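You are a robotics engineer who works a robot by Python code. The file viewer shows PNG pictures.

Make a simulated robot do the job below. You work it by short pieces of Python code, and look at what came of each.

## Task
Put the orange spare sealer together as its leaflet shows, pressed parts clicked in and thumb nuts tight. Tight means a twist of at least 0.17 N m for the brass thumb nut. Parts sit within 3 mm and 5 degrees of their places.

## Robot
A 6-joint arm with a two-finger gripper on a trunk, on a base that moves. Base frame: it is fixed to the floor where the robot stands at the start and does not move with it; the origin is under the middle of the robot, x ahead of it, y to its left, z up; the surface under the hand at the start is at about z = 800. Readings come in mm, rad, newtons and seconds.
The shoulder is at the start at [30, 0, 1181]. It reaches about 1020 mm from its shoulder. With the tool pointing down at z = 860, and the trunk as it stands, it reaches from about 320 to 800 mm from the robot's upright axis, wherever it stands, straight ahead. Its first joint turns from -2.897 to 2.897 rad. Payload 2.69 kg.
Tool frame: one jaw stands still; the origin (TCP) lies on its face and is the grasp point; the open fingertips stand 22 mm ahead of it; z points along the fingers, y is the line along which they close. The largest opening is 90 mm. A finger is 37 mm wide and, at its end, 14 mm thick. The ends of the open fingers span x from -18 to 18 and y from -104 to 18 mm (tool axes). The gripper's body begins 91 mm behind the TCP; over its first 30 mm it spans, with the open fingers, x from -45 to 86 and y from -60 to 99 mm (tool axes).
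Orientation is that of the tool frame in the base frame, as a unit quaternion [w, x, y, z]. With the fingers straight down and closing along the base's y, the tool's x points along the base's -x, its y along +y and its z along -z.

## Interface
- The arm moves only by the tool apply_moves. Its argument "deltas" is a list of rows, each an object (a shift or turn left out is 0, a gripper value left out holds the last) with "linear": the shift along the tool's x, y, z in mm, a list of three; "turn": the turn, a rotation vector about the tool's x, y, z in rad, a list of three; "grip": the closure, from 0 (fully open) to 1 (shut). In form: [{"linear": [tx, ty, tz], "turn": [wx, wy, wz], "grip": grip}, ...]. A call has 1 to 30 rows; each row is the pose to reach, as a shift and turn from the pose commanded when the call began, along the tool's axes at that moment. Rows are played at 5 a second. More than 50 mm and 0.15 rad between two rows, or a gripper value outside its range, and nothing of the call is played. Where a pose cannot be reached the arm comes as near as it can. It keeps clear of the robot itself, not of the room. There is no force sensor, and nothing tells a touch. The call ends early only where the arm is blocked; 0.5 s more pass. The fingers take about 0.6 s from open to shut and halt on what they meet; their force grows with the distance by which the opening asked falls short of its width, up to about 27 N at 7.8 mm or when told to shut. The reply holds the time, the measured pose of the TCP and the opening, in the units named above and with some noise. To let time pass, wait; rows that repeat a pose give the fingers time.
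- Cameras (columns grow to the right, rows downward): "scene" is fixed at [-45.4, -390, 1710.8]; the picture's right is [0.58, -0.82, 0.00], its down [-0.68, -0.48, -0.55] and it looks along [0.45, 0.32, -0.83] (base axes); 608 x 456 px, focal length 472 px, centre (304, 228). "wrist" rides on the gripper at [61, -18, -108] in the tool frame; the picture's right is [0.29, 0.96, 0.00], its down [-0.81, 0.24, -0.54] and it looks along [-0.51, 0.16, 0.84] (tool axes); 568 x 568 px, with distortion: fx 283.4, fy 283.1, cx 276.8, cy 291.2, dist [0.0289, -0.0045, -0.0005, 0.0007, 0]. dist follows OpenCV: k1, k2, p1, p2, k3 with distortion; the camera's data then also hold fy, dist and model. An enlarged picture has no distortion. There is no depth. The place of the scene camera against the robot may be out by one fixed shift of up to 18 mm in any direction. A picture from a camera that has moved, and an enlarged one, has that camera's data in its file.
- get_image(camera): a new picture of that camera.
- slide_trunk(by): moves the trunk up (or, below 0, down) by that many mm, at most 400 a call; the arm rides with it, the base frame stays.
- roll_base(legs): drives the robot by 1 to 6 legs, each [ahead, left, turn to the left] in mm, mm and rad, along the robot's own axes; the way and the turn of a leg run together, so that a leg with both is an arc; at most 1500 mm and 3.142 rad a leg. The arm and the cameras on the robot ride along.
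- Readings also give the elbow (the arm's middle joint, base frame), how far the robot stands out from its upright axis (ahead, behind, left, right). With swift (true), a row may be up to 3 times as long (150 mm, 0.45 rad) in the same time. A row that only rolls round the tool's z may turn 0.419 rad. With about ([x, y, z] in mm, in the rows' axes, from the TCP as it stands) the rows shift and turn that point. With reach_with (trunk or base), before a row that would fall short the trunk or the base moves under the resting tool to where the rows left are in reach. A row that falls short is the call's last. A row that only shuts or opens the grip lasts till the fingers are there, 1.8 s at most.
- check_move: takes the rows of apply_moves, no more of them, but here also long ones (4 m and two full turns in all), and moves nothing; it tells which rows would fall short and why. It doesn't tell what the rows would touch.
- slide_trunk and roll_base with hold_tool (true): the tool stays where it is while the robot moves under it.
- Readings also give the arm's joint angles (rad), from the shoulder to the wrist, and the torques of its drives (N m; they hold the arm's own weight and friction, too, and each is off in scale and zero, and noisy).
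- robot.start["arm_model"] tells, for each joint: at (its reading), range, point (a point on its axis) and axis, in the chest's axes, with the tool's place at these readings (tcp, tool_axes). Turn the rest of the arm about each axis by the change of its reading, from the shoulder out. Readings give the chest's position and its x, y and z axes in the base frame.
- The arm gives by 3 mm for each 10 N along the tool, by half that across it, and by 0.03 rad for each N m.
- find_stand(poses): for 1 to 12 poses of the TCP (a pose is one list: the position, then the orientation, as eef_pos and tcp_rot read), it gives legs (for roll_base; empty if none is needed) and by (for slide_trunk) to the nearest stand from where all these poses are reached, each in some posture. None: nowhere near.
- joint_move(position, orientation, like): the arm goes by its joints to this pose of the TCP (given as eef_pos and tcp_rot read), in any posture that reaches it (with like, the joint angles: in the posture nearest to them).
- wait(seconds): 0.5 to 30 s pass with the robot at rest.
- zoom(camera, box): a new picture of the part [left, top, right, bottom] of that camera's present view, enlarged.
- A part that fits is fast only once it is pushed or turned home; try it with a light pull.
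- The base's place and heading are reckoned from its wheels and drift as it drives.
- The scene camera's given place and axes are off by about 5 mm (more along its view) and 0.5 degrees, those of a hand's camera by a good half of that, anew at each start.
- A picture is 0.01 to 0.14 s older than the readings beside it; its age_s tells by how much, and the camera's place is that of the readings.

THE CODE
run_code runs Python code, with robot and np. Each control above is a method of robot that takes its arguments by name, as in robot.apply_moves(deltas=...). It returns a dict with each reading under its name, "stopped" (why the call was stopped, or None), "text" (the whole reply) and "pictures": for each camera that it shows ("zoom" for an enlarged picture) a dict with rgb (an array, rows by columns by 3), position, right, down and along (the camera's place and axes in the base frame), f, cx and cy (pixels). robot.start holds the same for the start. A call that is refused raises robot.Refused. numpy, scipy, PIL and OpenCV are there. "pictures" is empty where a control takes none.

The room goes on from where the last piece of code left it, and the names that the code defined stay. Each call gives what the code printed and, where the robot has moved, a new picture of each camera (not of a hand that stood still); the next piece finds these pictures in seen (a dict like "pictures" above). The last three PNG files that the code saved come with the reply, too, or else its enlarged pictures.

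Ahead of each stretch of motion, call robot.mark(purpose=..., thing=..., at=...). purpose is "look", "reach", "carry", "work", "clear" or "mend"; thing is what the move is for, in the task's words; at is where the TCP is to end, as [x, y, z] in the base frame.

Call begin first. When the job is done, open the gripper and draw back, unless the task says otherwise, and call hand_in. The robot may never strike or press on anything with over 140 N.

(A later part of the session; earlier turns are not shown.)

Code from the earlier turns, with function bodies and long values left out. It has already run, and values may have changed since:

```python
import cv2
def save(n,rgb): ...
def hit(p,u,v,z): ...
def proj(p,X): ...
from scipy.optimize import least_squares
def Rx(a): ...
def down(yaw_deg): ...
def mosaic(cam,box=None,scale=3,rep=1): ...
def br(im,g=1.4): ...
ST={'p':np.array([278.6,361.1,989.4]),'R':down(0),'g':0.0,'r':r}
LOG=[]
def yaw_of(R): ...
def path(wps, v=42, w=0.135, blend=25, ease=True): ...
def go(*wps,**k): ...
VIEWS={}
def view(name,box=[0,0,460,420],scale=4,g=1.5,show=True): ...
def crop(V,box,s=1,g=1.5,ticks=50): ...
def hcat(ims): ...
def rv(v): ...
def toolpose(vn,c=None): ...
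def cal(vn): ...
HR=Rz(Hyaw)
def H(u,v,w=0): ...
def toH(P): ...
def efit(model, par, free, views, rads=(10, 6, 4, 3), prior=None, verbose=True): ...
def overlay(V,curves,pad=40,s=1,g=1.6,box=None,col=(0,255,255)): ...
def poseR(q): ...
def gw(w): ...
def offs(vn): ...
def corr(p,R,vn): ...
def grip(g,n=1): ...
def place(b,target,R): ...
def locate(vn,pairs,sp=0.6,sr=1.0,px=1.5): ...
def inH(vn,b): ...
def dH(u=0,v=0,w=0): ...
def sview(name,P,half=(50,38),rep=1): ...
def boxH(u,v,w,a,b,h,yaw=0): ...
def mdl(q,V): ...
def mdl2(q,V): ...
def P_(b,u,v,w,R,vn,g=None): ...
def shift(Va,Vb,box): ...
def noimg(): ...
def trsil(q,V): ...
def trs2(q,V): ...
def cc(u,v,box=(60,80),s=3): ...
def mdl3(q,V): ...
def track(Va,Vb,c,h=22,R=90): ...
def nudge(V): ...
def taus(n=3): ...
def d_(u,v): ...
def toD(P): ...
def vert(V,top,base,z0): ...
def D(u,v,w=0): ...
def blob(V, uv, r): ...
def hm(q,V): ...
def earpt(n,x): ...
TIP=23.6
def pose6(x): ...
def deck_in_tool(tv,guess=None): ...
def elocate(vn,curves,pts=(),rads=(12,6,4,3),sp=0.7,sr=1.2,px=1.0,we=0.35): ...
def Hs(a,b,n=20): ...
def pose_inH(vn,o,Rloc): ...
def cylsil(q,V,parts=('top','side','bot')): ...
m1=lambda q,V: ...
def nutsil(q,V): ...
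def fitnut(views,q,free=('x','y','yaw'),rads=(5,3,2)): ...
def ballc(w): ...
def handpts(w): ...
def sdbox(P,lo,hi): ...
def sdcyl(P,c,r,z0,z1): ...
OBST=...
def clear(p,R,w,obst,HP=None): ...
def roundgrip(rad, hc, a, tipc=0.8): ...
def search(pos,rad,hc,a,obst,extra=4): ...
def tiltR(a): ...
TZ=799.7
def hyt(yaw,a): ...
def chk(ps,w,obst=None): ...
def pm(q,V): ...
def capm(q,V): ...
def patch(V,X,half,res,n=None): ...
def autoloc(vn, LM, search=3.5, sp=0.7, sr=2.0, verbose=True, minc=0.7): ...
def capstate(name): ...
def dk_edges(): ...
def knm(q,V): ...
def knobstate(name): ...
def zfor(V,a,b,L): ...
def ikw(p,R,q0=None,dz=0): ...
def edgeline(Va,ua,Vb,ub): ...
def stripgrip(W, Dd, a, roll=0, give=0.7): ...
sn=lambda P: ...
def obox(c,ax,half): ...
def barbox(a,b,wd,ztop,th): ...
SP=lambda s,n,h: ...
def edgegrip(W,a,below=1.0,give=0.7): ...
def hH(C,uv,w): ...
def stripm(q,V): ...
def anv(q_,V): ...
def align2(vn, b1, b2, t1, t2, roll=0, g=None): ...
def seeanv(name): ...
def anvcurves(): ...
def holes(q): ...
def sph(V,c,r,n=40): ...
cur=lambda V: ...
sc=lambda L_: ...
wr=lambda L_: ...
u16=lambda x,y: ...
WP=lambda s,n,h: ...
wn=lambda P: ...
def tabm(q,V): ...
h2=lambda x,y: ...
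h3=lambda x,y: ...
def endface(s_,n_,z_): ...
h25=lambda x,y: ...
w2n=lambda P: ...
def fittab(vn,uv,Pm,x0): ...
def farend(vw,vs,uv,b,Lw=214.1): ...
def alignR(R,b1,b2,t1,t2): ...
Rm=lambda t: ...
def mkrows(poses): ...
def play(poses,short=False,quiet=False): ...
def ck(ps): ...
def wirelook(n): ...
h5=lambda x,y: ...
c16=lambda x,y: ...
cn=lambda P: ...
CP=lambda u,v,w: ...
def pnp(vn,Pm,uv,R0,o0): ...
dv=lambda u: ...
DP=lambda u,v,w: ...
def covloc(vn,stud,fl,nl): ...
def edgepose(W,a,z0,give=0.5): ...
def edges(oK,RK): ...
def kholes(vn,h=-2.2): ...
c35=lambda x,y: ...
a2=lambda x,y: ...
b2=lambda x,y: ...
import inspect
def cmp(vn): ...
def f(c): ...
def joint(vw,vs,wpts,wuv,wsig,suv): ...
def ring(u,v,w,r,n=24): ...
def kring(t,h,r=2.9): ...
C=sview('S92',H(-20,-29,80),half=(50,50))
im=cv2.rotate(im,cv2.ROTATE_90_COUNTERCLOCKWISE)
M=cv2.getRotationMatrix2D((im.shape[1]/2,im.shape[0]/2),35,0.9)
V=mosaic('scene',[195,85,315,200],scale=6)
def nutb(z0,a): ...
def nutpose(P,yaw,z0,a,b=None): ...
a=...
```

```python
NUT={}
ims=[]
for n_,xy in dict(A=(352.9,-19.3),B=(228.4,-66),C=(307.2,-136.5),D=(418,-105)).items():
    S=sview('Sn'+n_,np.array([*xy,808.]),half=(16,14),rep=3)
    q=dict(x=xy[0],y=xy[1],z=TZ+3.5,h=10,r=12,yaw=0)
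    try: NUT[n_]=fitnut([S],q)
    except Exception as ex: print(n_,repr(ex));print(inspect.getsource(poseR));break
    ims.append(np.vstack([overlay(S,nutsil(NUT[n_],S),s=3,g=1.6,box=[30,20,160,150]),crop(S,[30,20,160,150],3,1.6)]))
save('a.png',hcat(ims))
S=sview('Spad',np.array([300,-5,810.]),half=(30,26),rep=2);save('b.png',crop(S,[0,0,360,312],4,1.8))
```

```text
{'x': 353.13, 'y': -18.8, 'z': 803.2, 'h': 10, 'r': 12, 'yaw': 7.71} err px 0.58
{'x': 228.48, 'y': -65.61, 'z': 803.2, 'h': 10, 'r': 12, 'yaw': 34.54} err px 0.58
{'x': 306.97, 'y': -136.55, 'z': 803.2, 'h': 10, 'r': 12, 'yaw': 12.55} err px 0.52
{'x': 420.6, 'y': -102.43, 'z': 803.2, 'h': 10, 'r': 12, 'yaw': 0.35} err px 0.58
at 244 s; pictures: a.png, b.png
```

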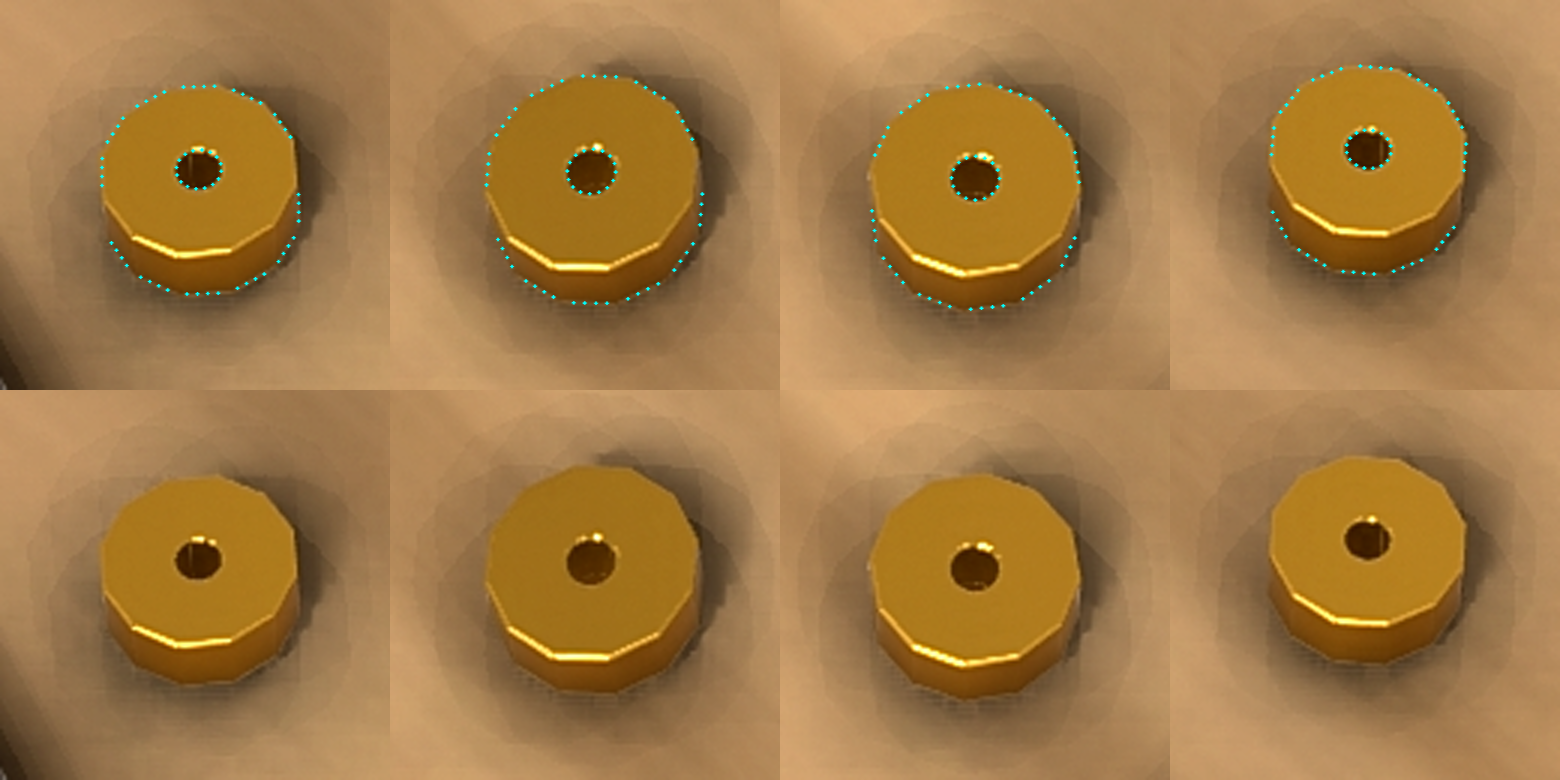

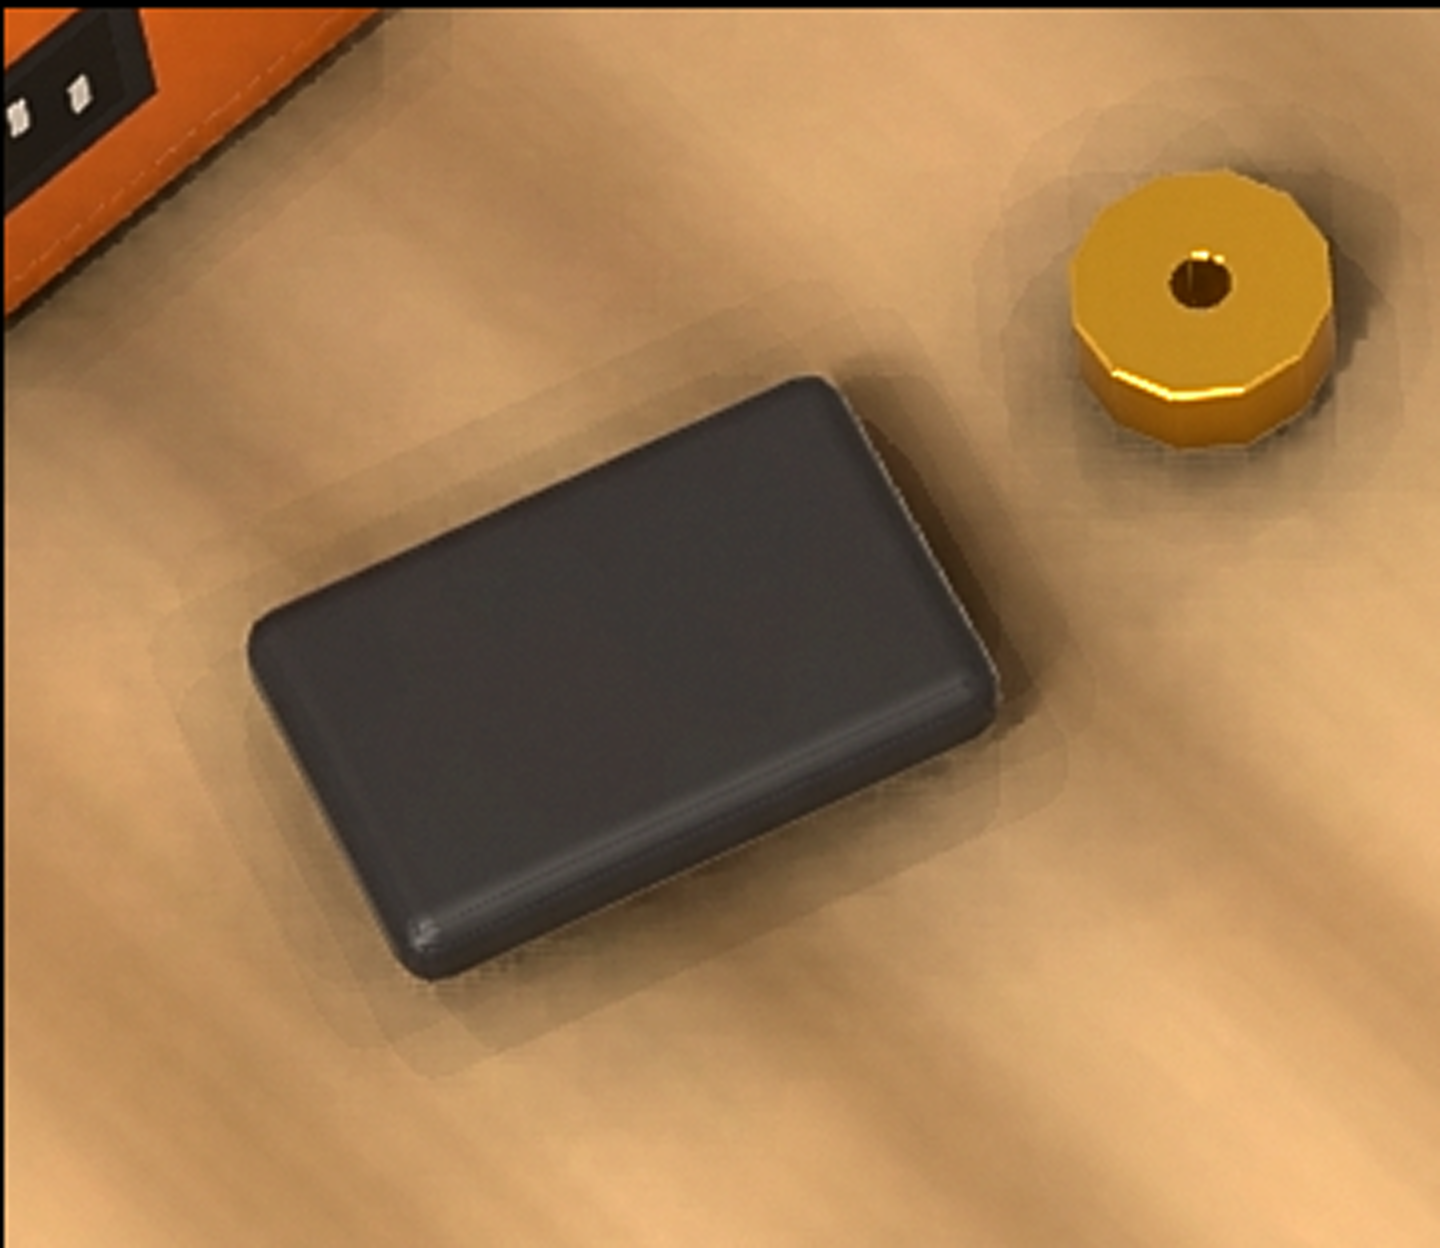

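```python
NZ0,NA=18.7,14.5
def nuttop(n_): return np.array([NUT[n_]['x'],NUT[n_]['y'],TZ+13.5])
pg,Rg=nutpose(nuttop('B'),64.5,NZ0,NA);pre=pg+Rg[:,1]*2.5-Rg[:,2]*13
p0=ST['p'];R0=ST['R']
wps=[(p0+[0,0,2],None,None),(p0+[0,0,2]-R0[:,2]*20,None,None),(H(-10,-50,135),down(-65)@tiltR(21),gw(24)),(np.array([235,20,905.]),down(10)@tiltR(16),gw(30)),(pre+[0,8,18],down(56)@tiltR(NA),gw(30)),(pre,Rg,gw(30))]
ps=path(wps,blend=25,w=0.14);ck(ps);chk(ps,20)
S=cal('Spad');print([hit(S,u_/4,v_/4,812).round(1) for u_,v_ in [(245,615),(825,365),(1000,675),(420,950)]])
print([toH(p_+R_[:,2]*TIP).round(0).tolist() for p_,R_,g_ in ps])
```

```text
23 every row is in reach
least clearance (4.210518902946739, 'hat')
[array([274.4,  30.4, 812. ]), array([326.1,   4.1, 812. ]), array([309.9, -29.2, 812. ]), array([257.4,  -4.5, 812. ])]
[[-84.0, -20.0, 85.0], [-73.0, -27.0, 96.0], [-57.0, -31.0, 101.0], [-41.0, -35.0, 105.0], [-24.0, -40.0, 110.0], [-4.0, -43.0, 111.0], [18.0, -44.0, 109.0], [41.0, -45.0, 106.0], [65.0, -46.0, 102.0], [88.0, -47.0, 99.0], [112.0, -49.0, 96.0], [135.0, -50.0, 93.0], [159.0, -51.0, 90.0], [183.0, -52.0, 87.0], [206.0, -53.0, 83.0], [223.0, -54.0, 78.0], [236.0, -55.0, 71.0], [250.0, -56.0, 63.0], [263.0, -57.0, 56.0], [277.0, -58.0, 49.0], [290.0, -59.0, 41.0], [298.0, -58.0, 28.0], [301.0, -58.0, 23.0]]
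at 244 s; pictures: scene, wrist
```

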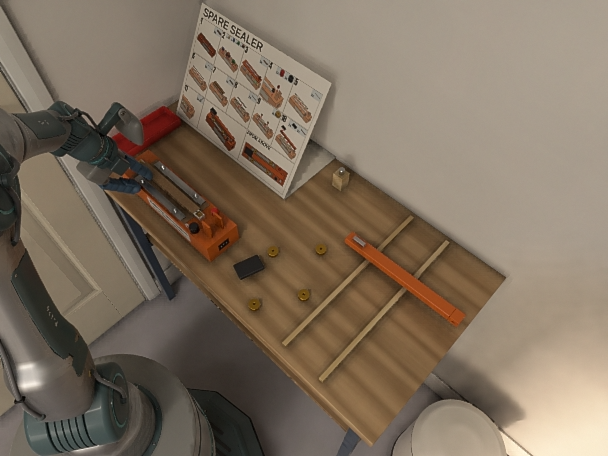

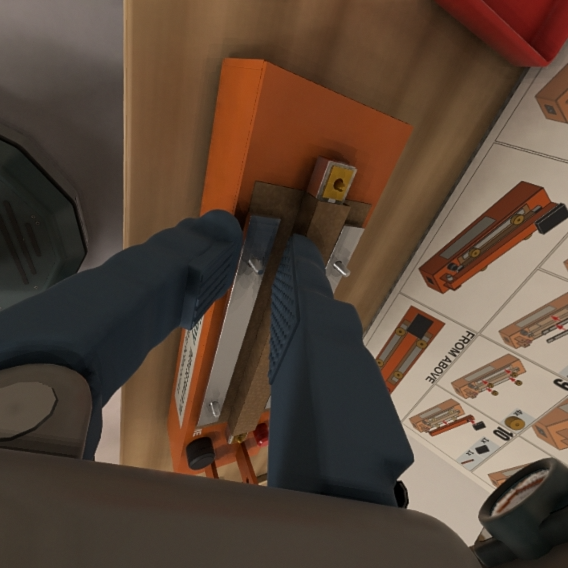

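```python
wps[3]=(np.array([233,20,918.]),down(10)@tiltR(16),gw(30))
ps=path(wps,blend=25,w=0.14)
robot.mark(purpose='reach',thing='brass thumb nut',at=pg.tolist())
play(ps)
NB=[190,190,330,330]
def nutfit(vn,q0,free=('x','y','z','yaw'),show=True,rads=(14,8,4,3)):
    C=cal(vn);q=efit(nutsil,dict(q0),list(free),[C],rads=rads)
    if show: save('a.png',hcat([overlay(C,nutsil(q,C),s=1,g=1.5,box=[0,0,840,840]),crop(C,[0,0,840,840],1,1.5)]))
    return q
view('W93',box=NB,scale=6,show=False);q=nutfit('W93',NUT['B'])
```

```text
t 250.0 pos [221.9 -63.3 845.7] err [-0.729 -0.486  1.184] rot err mrad [ 7.  1. -1.] yaw 64.51 open 30.4 stop None
   q [0.232, 0.195, 0.0, 2.222, 0.07, 0.972, -1.403] tau [0.57, -17.69, -1.08, -8.99, 0.09, 0.13, 0.09] chest [-138.7, -1.1, 940.7]
{'x': 228.52, 'y': -65.37, 'z': 804.08, 'yaw': 33.3} n 64 med px 0.22
at 250 s; pictures: scene, wrist, a.png
```

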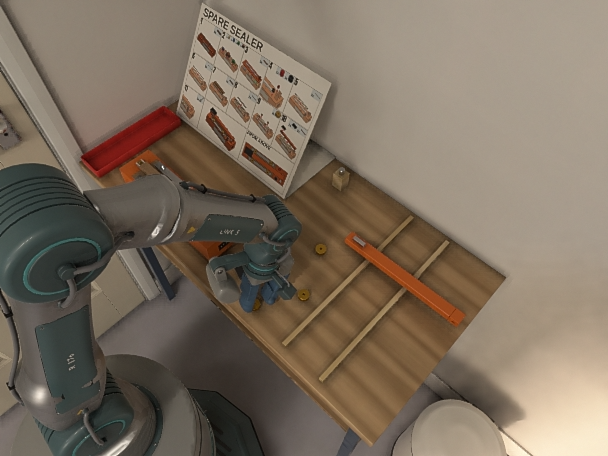

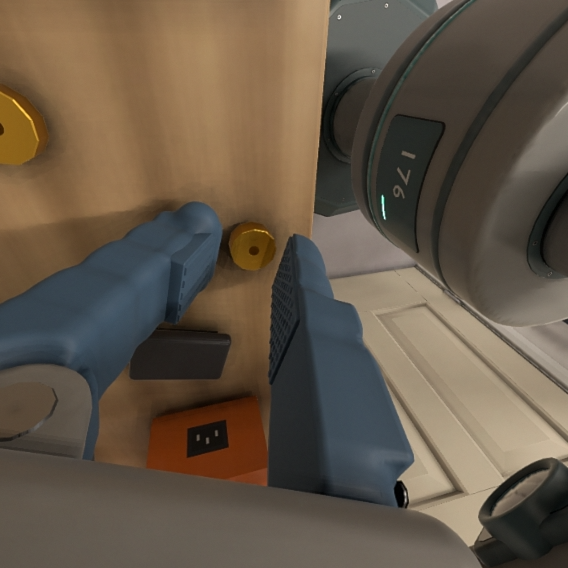

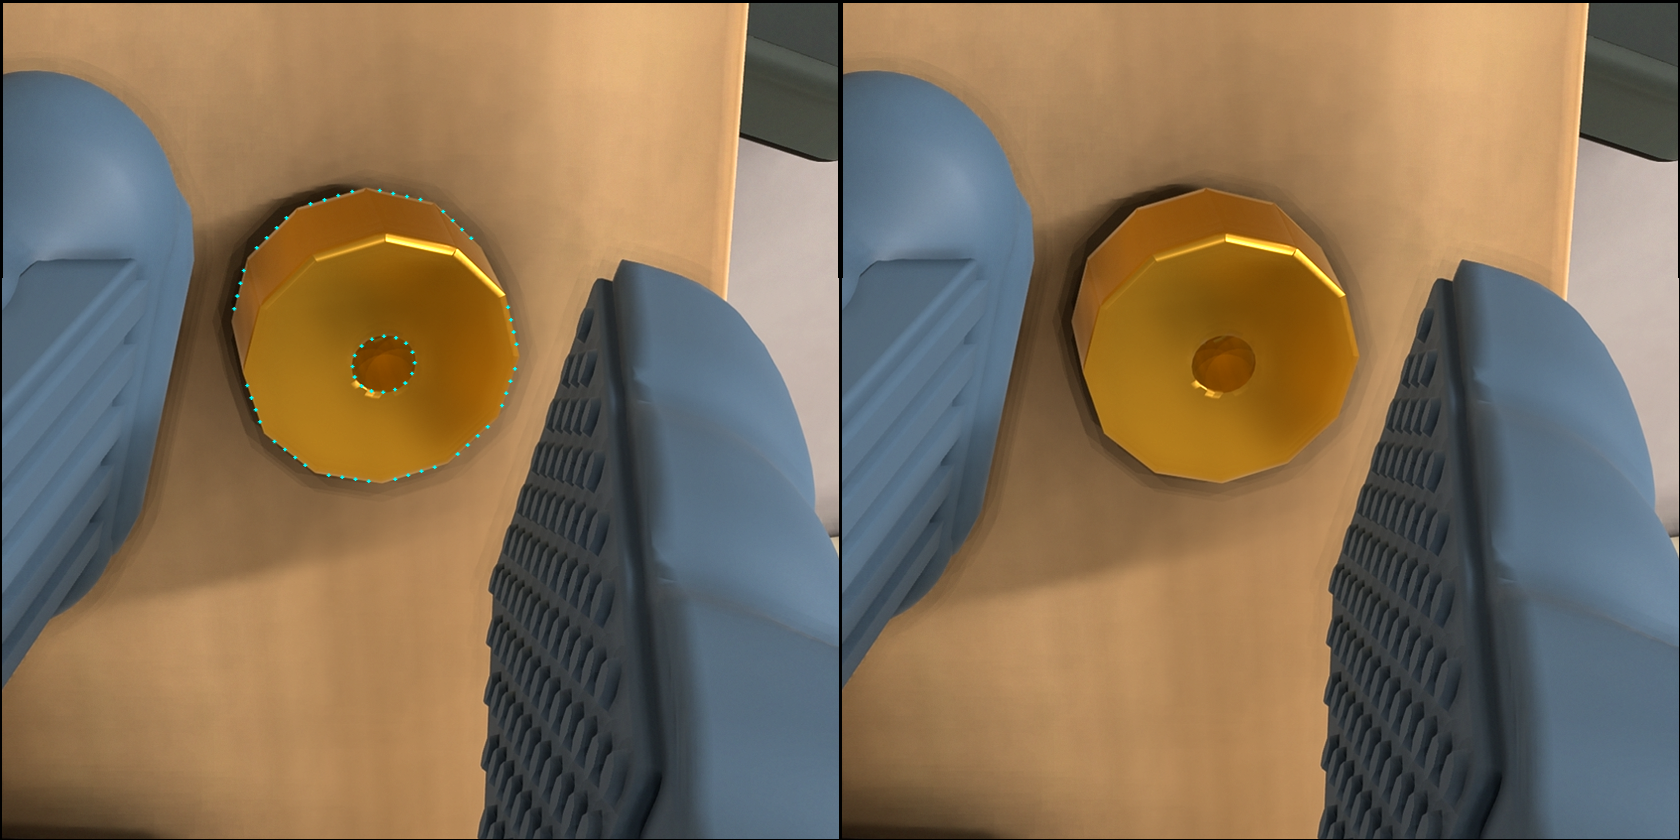

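```python
def qtop(q): return np.array([q['x'],q['y'],q['z']])+poseR(q)@[0,0,q['h']]
def intool(vn,q):
    p_,R_=toolpose(vn);b=R_.T@(qtop(q)-p_);n=R_.T@poseR(q)[:,2]
    dy=(q['yaw']-yaw_of(R_)+15)%30-15
    print('top centre in tool',b.round(2),'pad edge z %.2f gap %.2f'%(b[2]+12*np.sin(np.radians(NA)),-b[1]-12*np.cos(np.radians(NA))),'axis',n.round(3),'flat off %.1f'%dy);return b,n
pg,Rg=nutpose(qtop(q),63.3,NZ0,NA);pc,Rc=corr(pg+Rg[:,1]*0.2,Rg,'W93')
go((pc+Rc[:,1]*1.2-Rc[:,2]*3,Rc,gw(28)),(pc,Rc,gw(27)),v=7,blend=2)
view('W94',box=NB,scale=6,show=False);q=nutfit('W94',q);intool('W94',q)
```

```text
t 251.3 pos [220.5 -61.7 831.2] err [-1.426 -0.267  0.047] rot err mrad [ 6. -1.  5.] yaw 63.74 open 27.3 stop None
   q [0.227, 0.218, 0.0, 2.241, 0.073, 0.929, -1.388] tau [0.67, -17.24, -1.43, -9.12, 0.06, 0.15, 0.02] chest [-138.7, -1.1, 940.7]
{'x': 228.64, 'y': -65.92, 'z': 804.04, 'yaw': 32.84} n 64 med px 0.22
top centre in tool [  0.54 -12.66  15.15] pad edge z 18.16 gap 1.04 axis [-0.001  0.251 -0.968] flat off -0.8
at 251 s; pictures: scene, wrist, a.png
```

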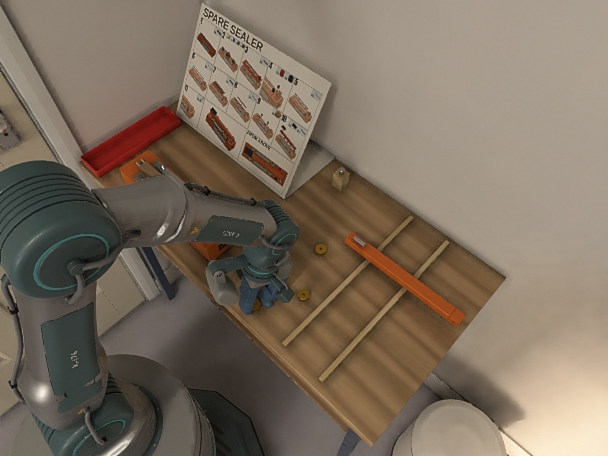

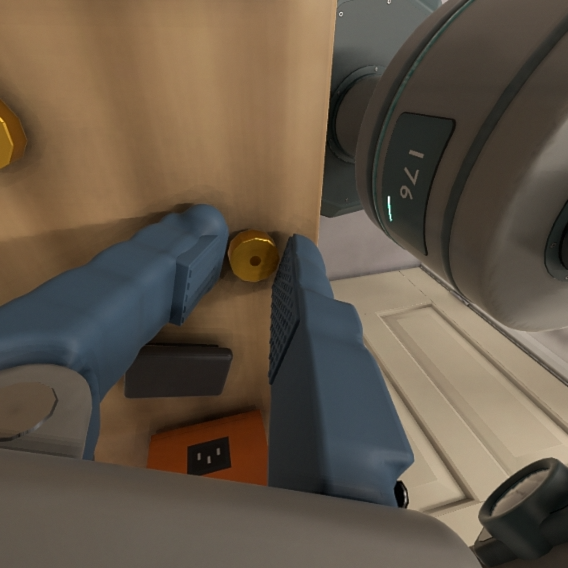

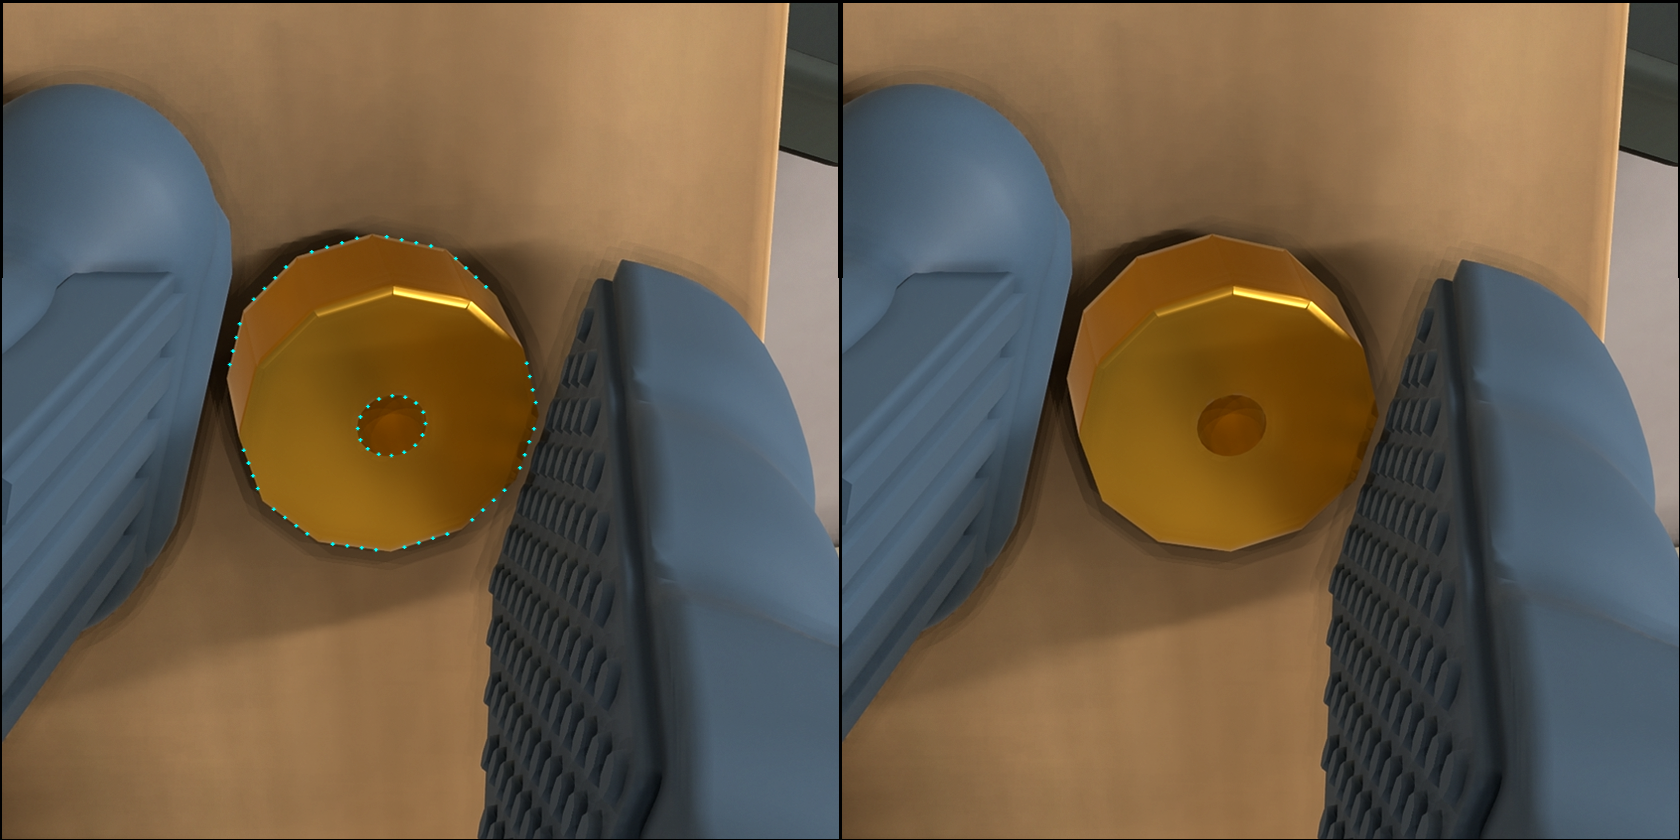

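```python
p0=ST['p'];R0=ST['R'];p1=p0+R0@[0.3,-0.9,-0.4]
play([(p1,R0,ST['g']),(p1,R0,gw(16.5))],short=True)
robot.mark(purpose='carry',thing='brass thumb nut',at=H(40,-29,100).tolist())
play([(p1+[0,0,4],R0,ST['g']),(p1+[0,0,10],R0,ST['g'])])
view('W95',box=NB,scale=6,show=False);q=nutfit('W95',dict(q,z=q['z']+10,rx=0,ry=0),free=('x','y','z','yaw','rx','ry'));intool('W95',q)
```

```text
t 252.1 pos [222.2 -64.7 833.4] err [-0.461 -2.565  2.081] rot err mrad [ 1. -4.  3.] yaw 63.61 open 16.1 stop None
t 252.9 pos [220.6 -62.9 842.8] err [-2.061 -0.765  1.481] rot err mrad [ 6. -0.  6.] yaw 63.80 open 16.4 stop None
   q [0.227, 0.197, 0.0, 2.231, 0.068, 0.956, -1.382] tau [0.74, -16.3, -1.39, -9.52, 0.14, 0.23, 0.03] chest [-138.8, -1.1, 940.7]
{'x': 227.21, 'y': -64.67, 'z': 815.79, 'yaw': 36.73, 'rx': 16.35, 'ry': 1.5} n 25 med px 0.49
top centre in tool [  0.47 -12.93  14.36] pad edge z 17.36 gap 1.31 axis [ 0.105 -0.017 -0.994] flat off 3.1
at 253 s; pictures: scene, wrist, a.png
```

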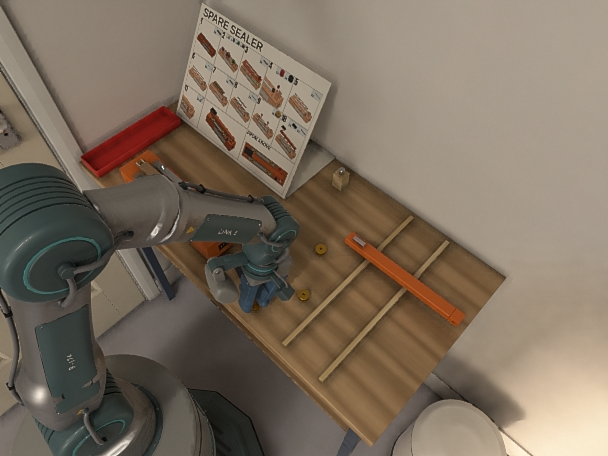

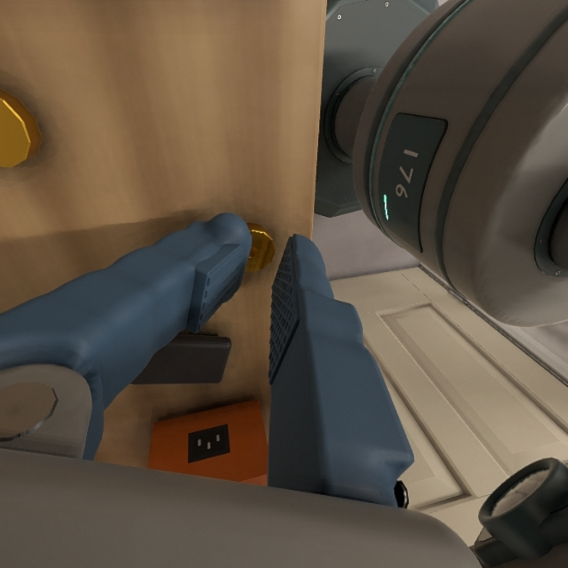

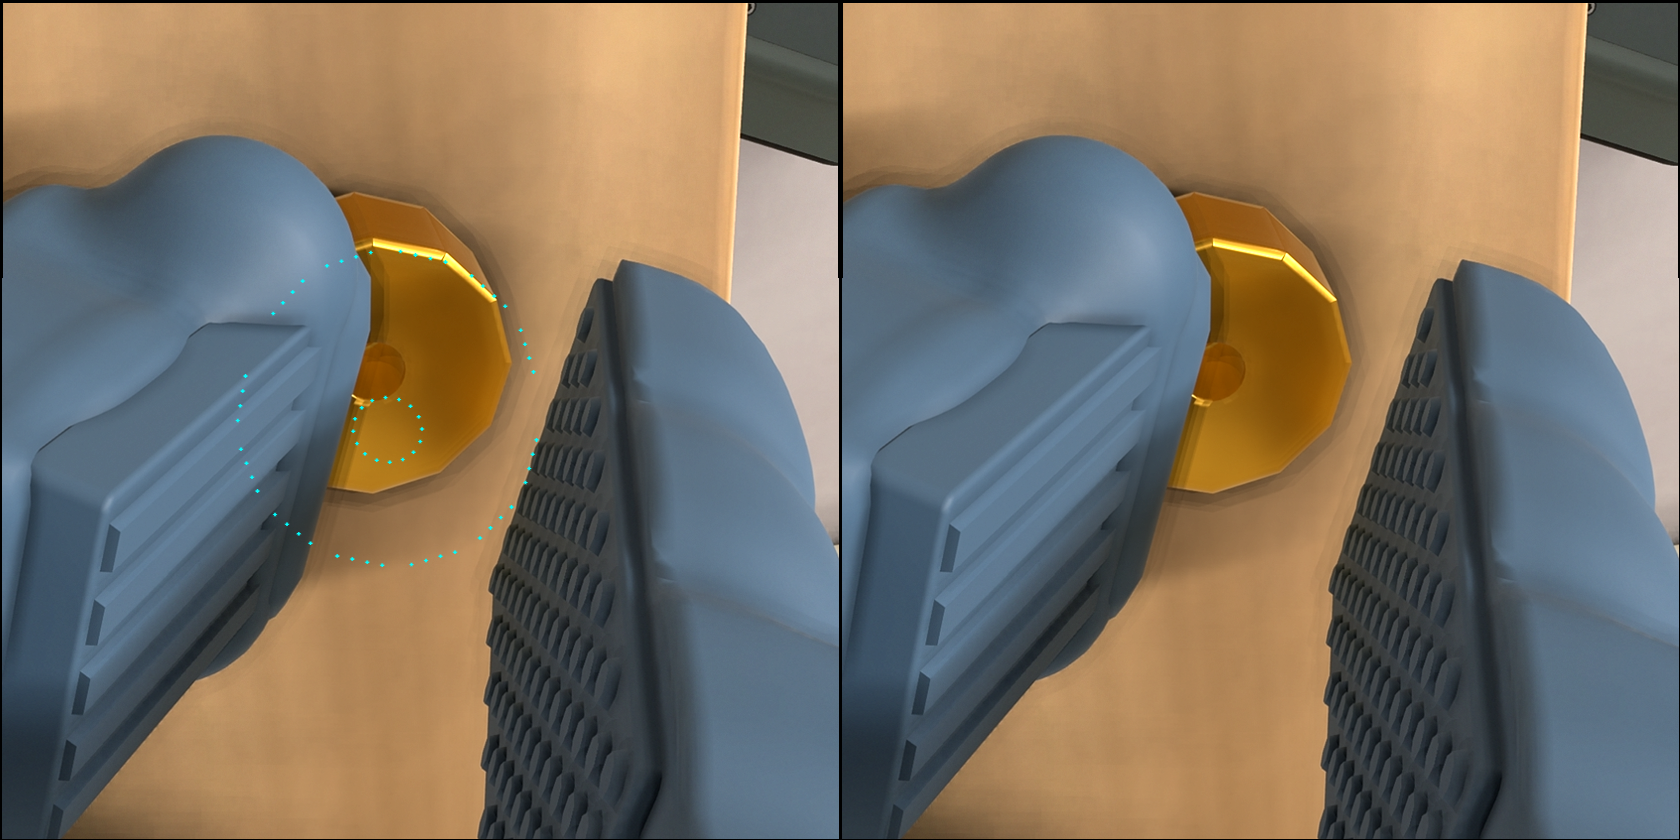

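```python
C=cal('W95');Vt=VIEWS['W95']
q=dict(x=228.6,y=-65.9,z=804.0,h=10,r=12,yaw=33)
c_=hit(C,374,371,814);print(c_);q.update(x=c_[0],y=c_[1])
# corners by hand (top: 7, bottom: 2)
top=[(373,240),(444,256),(496,300),(511,363),(493,426),(440,473),(373,493)];bot=[(354,192),(428,209)]
rc_=12/np.cos(np.pi/12)
def cor(x,i,z): a=np.radians(x[3]+30*i);return x[:3]+[rc_*np.cos(a),rc_*np.sin(a),z]
a0=np.degrees(np.arctan2(*(hit(C,*top[0],814)-c_)[1::-1]));a1=np.degrees(np.arctan2(*(hit(C,*top[1],814)-c_)[1::-1]));print(a0,a1);sg=1 if (a1-a0+180)%360-180>0 else -1
s=least_squares(lambda x:np.r_[(proj(C,[cor(x,sg*i,0) for i in range(7)])-top).ravel(),(proj(C,[cor(x,sg*i,-10) for i in range(2)])-bot).ravel()],[*c_,a0]);print(s.x,s.fun.round(1))
q.update(x=s.x[0],y=s.x[1],z=s.x[2]-10,yaw=s.x[3]+15);b,n=intool('W95',q)
p_,R_=toolpose('W95');print('10 mm lower',b-R_.T@[0,0,-10])
for k_,(a,b_,c,d) in enumerate(LOG[-4:]): print(a.round(1),d['eef_pos'],d['opening'],d['joint torques'])
```

```text
[228.44  -65.904 814.   ]
-101.48574384459786 -131.60366962800916
[ 228.486  -65.426  813.469 -101.869] [ 0.5 -0.   2.3 -1.3  0.5  0.8  0.8  0.6 -2.2 -0.2  0.5 -0.4  0.6  0.5  0.7  1.1 -4.  -1.1]
top centre in tool [ -0.47 -14.77  26.18] pad edge z 29.19 gap 3.15 axis [ 0.     0.248 -0.969] flat off -0.5
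10 mm lower [ -0.469 -12.295  16.495]
[222.6 -62.8 844.5] [221.9, -63.3, 845.7] 30.4 [0.57, -17.69, -1.08, -8.99, 0.09, 0.13, 0.09]
[221.9 -61.4 831.2] [220.5, -61.7, 831.2] 27.3 [0.67, -17.24, -1.43, -9.12, 0.06, 0.15, 0.02]
[222.7 -62.1 831.3] [222.2, -64.7, 833.4] 16.1 [0.51, -16.16, -1.41, -7.0, -0.04, 0.38, 0.1]
[222.7 -62.1 841.3] [220.6, -62.9, 842.8] 16.4 [0.74, -16.3, -1.39, -9.52, 0.14, 0.23, 0.03]
at 253 s; pictures: none, as the robot has not moved
```

```python
NZ0,NA=17.8,17.0
print(edgepose(24,NA,NZ0),edgepose(24,NA,NZ0+1.5))
q=dict(q,yaw=33.1)
pg,Rg=nutpose(qtop(q),63.1,NZ0,NA)
oc=np.array([-1.3,-0.4,0.3]);Rc=offs('W94')[1].T@Rg;pc=pg-oc+Rg[:,1]*0.1
robot.mark(purpose='mend',thing='brass thumb nut',at=pc.tolist())
go((pc+Rc[:,1]*1.8-Rc[:,2]*9,Rc,gw(29)),(pc+Rc[:,1]*1.0-Rc[:,2]*2.5,Rc,gw(29)),(pc,Rc,gw(29)),v=4,w=0.02,blend=2)
view('W96',box=NB,scale=6,show=False);q=nutfit('W96',q);intool('W96',q)
```

```text
(np.float64(22.0), np.float64(17.9)) (np.float64(21.3), np.float64(28.1))
t 254.7 pos [221.7 -61.4 831.1] err [-1.941  0.508  0.88 ] rot err mrad [ 3. -1.  4.] yaw 63.11 open 29.1 stop None
   q [0.232, 0.244, 0.0, 2.215, 0.079, 0.969, -1.386] tau [0.4, -18.55, -1.53, -9.19, 0.09, 0.21, 0.15] chest [-138.6, -1.1, 940.7]
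{'x': 228.73, 'y': -66.41, 'z': 804.22, 'yaw': 32.99} n 64 med px 0.26
top centre in tool [  0.82 -12.3   14.04] pad edge z 17.55 gap 0.83 axis [ 0.003  0.29  -0.957] flat off -0.0
at 255 s; pictures: scene, wrist, a.png
```

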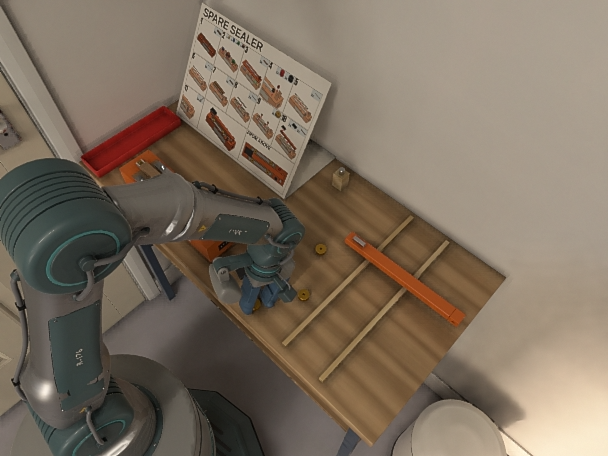

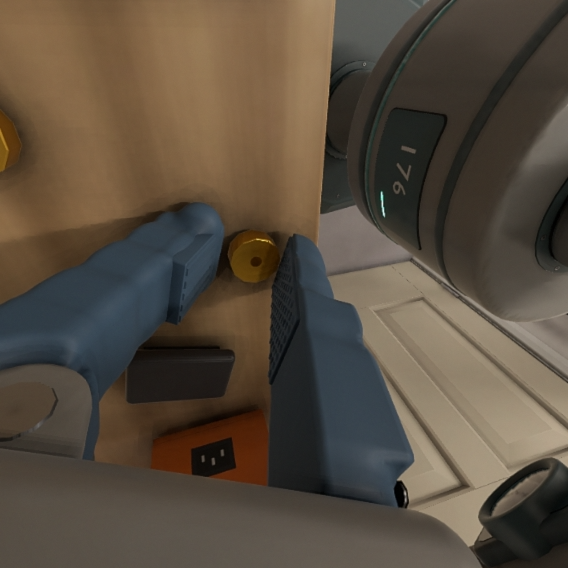

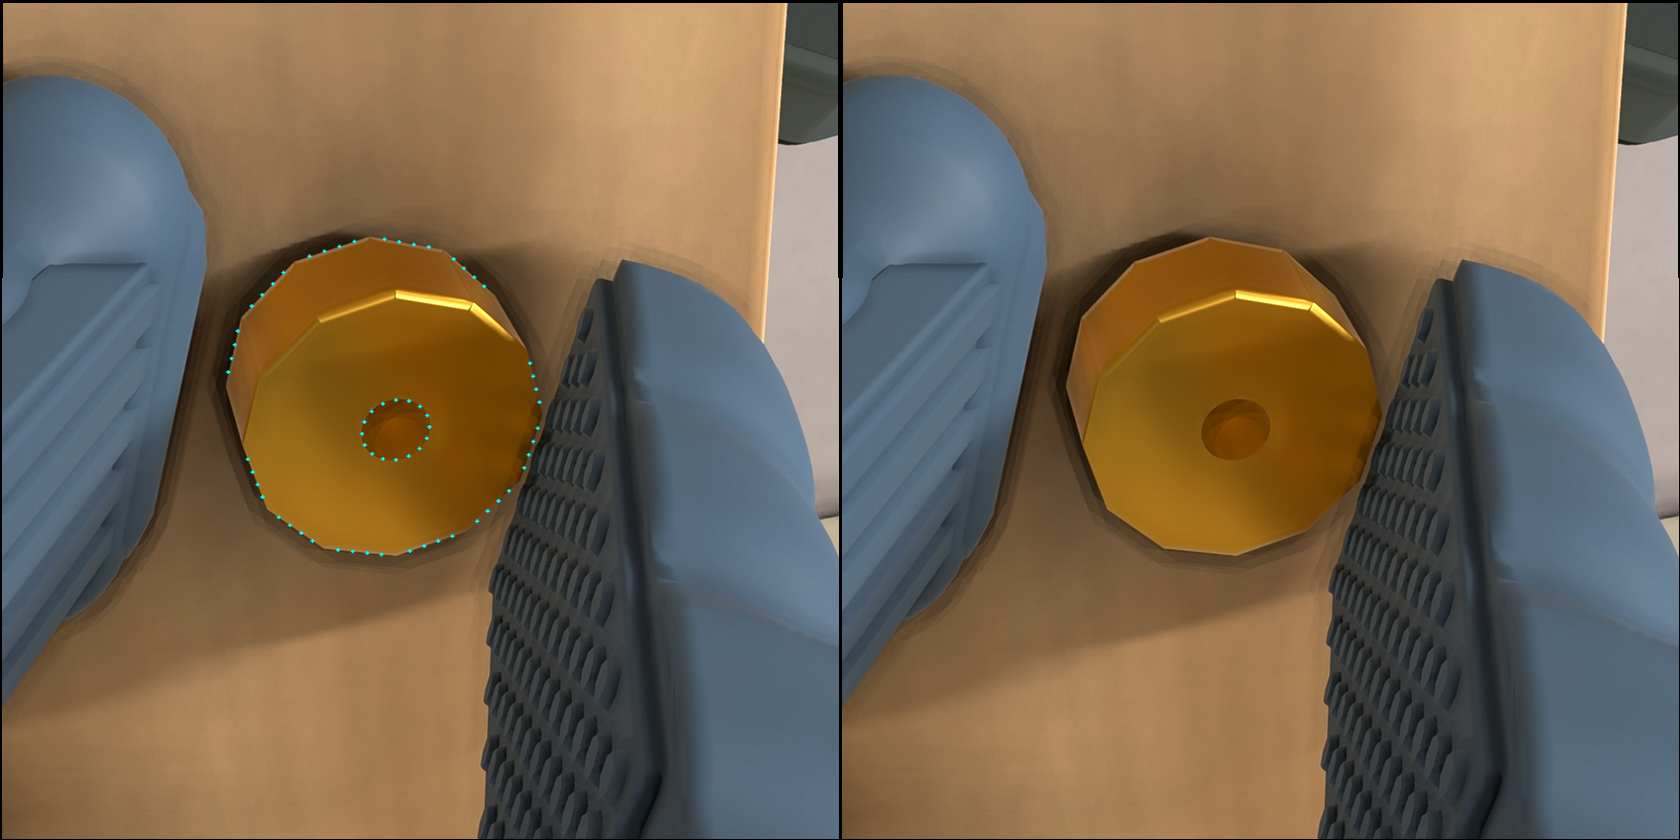

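```python
p0=ST['p'];R0=ST['R'];p1=p0+R0@[0.2,-0.6,0.3]
play([(p1,R0,ST['g']),(p1,R0,gw(17.5))])
view('W97',box=NB,scale=6,show=False);q=nutfit('W97',dict(q,rx=0,ry=0),free=('x','y','z','yaw','rx','ry'));intool('W97',q)
```

```text
t 255.9 pos [223.3 -62.2 829.3] err [-0.683  0.111 -0.461] rot err mrad [3. 2. 4.] yaw 63.11 open 23.3 stop None
   q [0.232, 0.248, 0.0, 2.213, 0.079, 0.969, -1.388] tau [0.86, -18.15, -1.2, -8.97, -0.01, 0.32, 0.12] chest [-138.6, -1.2, 940.7]
{'x': 229.71, 'y': -66.83, 'z': 804.8, 'yaw': 32.87, 'rx': -0.58, 'ry': -0.39} n 57 med px 0.18
top centre in tool [  0.98 -11.68  13.05] pad edge z 16.55 gap 0.21 axis [ 0.004  0.302 -0.953] flat off -0.2
at 256 s; pictures: scene, wrist, a.png
```

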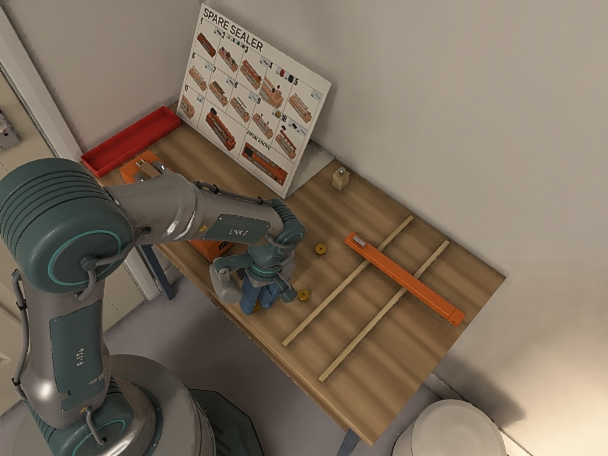

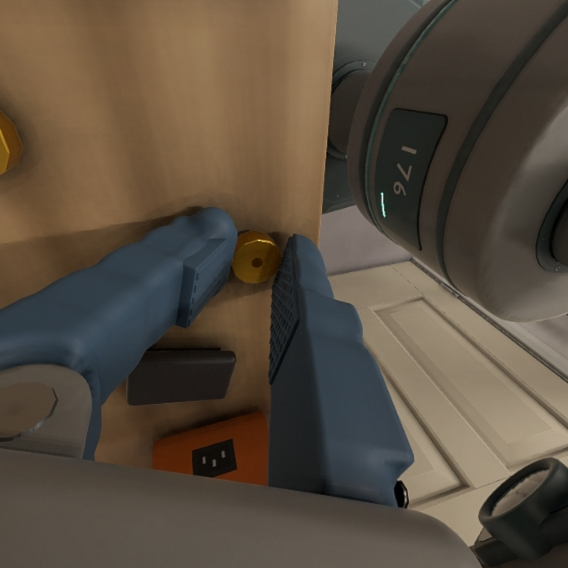

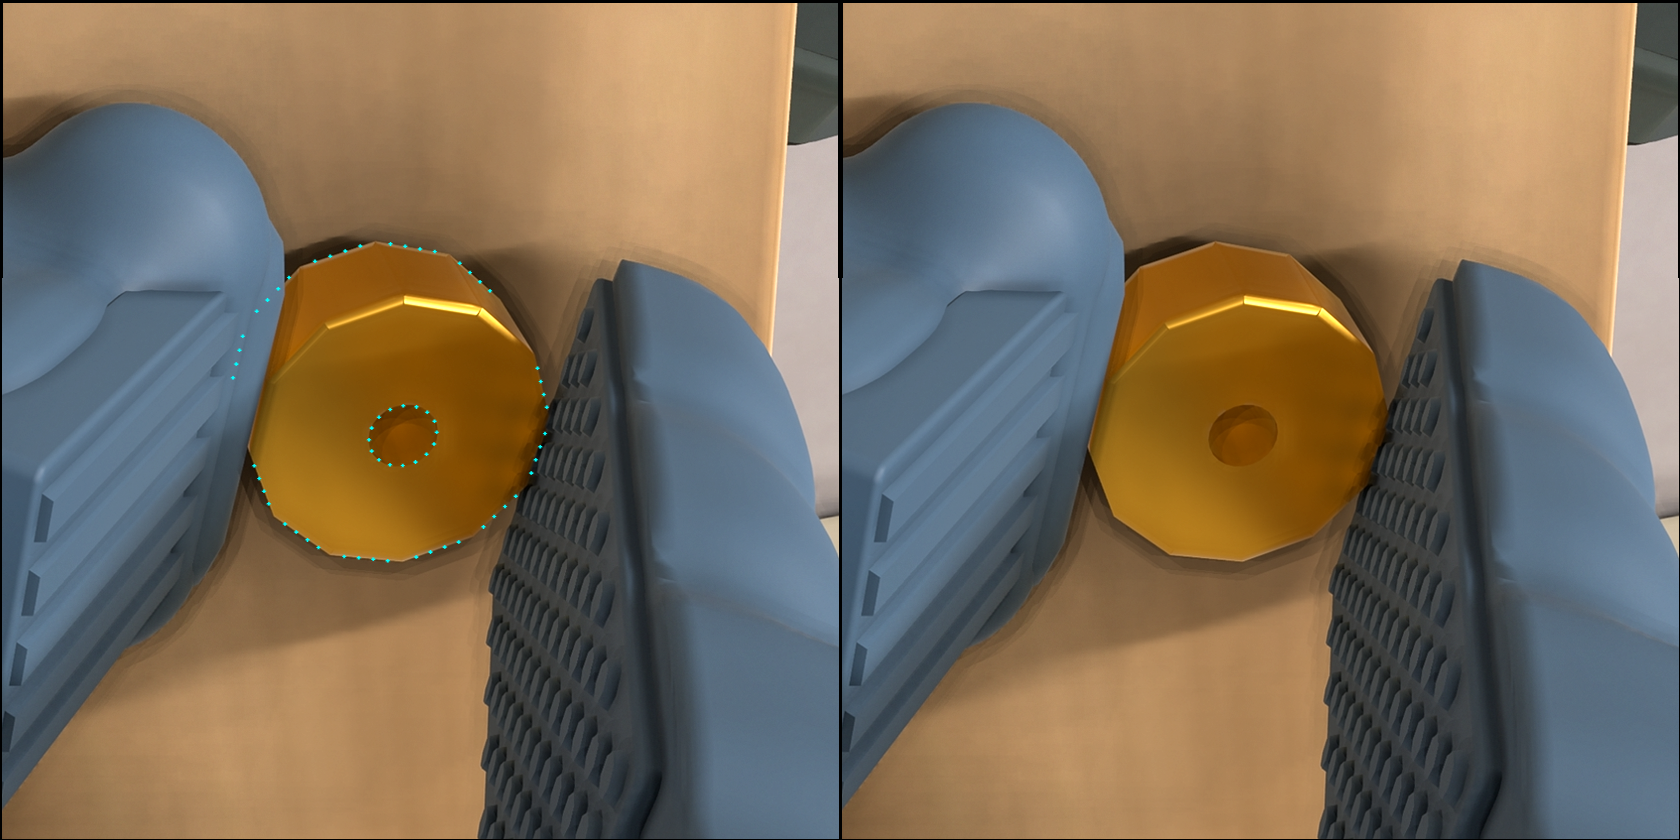

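```python
bN,nN=intool('W97',q)
def heldpose(P,yaw,b=None,n=None):
    # tool pose that holds the nut upright with its top centre at P
    b=bN if b is None else b;n=nN if n is None else n
    R=down(yaw)@tiltR(NA);a=R@n;R=rv(np.cross(a,[0,0,1.]))@R
    return np.array(P)-R@b,R
p0=ST['p'];t0=p0+ST['R']@bN
wps=[(*heldpose(t0+[0,6,25],68),None),(*heldpose(H(165,-50,118),125),None),(*heldpose(H(70,-35,120),185),None),(*heldpose(H(40,-29,108),203),None),(*heldpose(H(40,-29,100),205),None)]
ps=path(wps,blend=20,w=0.14);ck(ps);chk(ps,23)
print([toH(p_+R_@bN).round(0).tolist() for p_,R_,g_ in ps]);print(ikw(ps[-1][0],ps[-1][1],q0=[-0.4,0.3,0,2,0,0.8,-2.8]))
```

```text
top centre in tool [  0.98 -11.68  13.05] pad edge z 16.55 gap 0.21 axis [ 0.004  0.302 -0.953] flat off -0.2
20 every row is in reach
least clearance (3.352895475255915, 'earN')
[[303.0, -45.0, 27.0], [290.0, -45.0, 46.0], [271.0, -46.0, 56.0], [253.0, -46.0, 67.0], [235.0, -47.0, 77.0], [217.0, -47.0, 88.0], [198.0, -48.0, 99.0], [180.0, -49.0, 109.0], [164.0, -49.0, 116.0], [150.0, -48.0, 118.0], [138.0, -45.0, 119.0], [126.0, -43.0, 119.0], [113.0, -42.0, 119.0], [101.0, -40.0, 119.0], [89.0, -38.0, 120.0], [77.0, -36.0, 119.0], [65.0, -34.0, 117.0], [52.0, -31.0, 113.0], [41.0, -29.0, 108.0], [40.0, -29.0, 100.0]]
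(array([-0.61,  0.2 ,  0.  ,  2.  , -0.36,  1.02, -2.76]), np.float64(0.0))
at 256 s; pictures: scene, wrist
```

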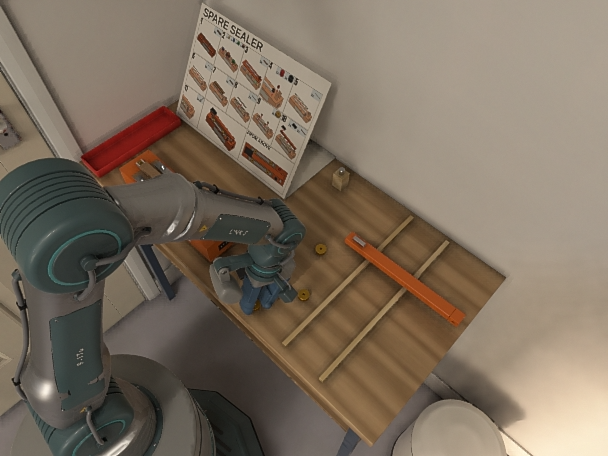

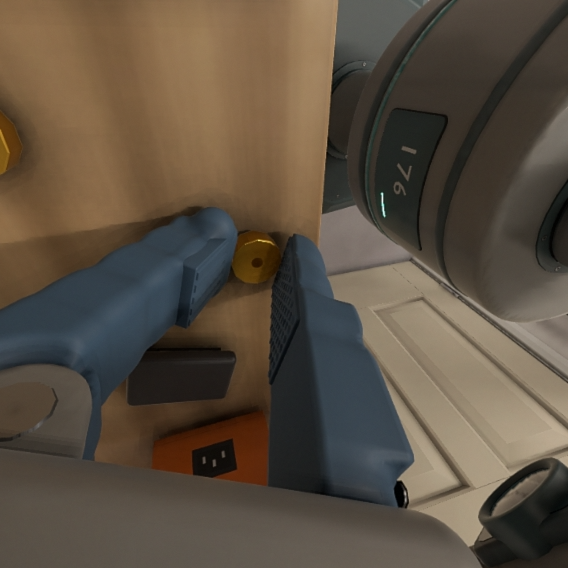

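```python
wps=[(*heldpose(t0+[0,6,25],68),None),(*heldpose(H(168,-52,128),128),None),(*heldpose(H(75,-35,128),188),None),(*heldpose(H(40,-29,110),210),None),(*heldpose(H(40,-29,100),212),None)]
ps=path(wps,blend=20,w=0.14);ck(ps);chk(ps,23)
robot.mark(purpose='carry',thing='brass thumb nut',at=heldpose(H(40,-29,90),212)[0].tolist())
play(ps)
view('W98',box=[60,60,440,440],scale=4,g=1.5);C=sview('S98',H(40,-29,85),half=(40,40));save('S98.png',cv2.resize(br(C['rgb'],1.3),None,fx=2,fy=2,interpolation=cv2.INTER_CUBIC))
```

```text
21 every row is in reach
least clearance (12.176561399377741, 'earN')
t 261.2 pos [283.1 186.9 915.7] err [-1.474 -0.804  0.709] rot err mrad [ 4. -3.  1.] yaw -148.12 open 23.3 stop None
   q [-0.607, 0.164, 0.0, 2.044, -0.372, 0.974, -2.873] tau [0.48, -18.83, -1.68, -11.36, -0.36, -0.06, 0.1] chest [-139.7, 0.7, 940.3]
at 261 s; pictures: scene, wrist, W98.png, S98.png
```

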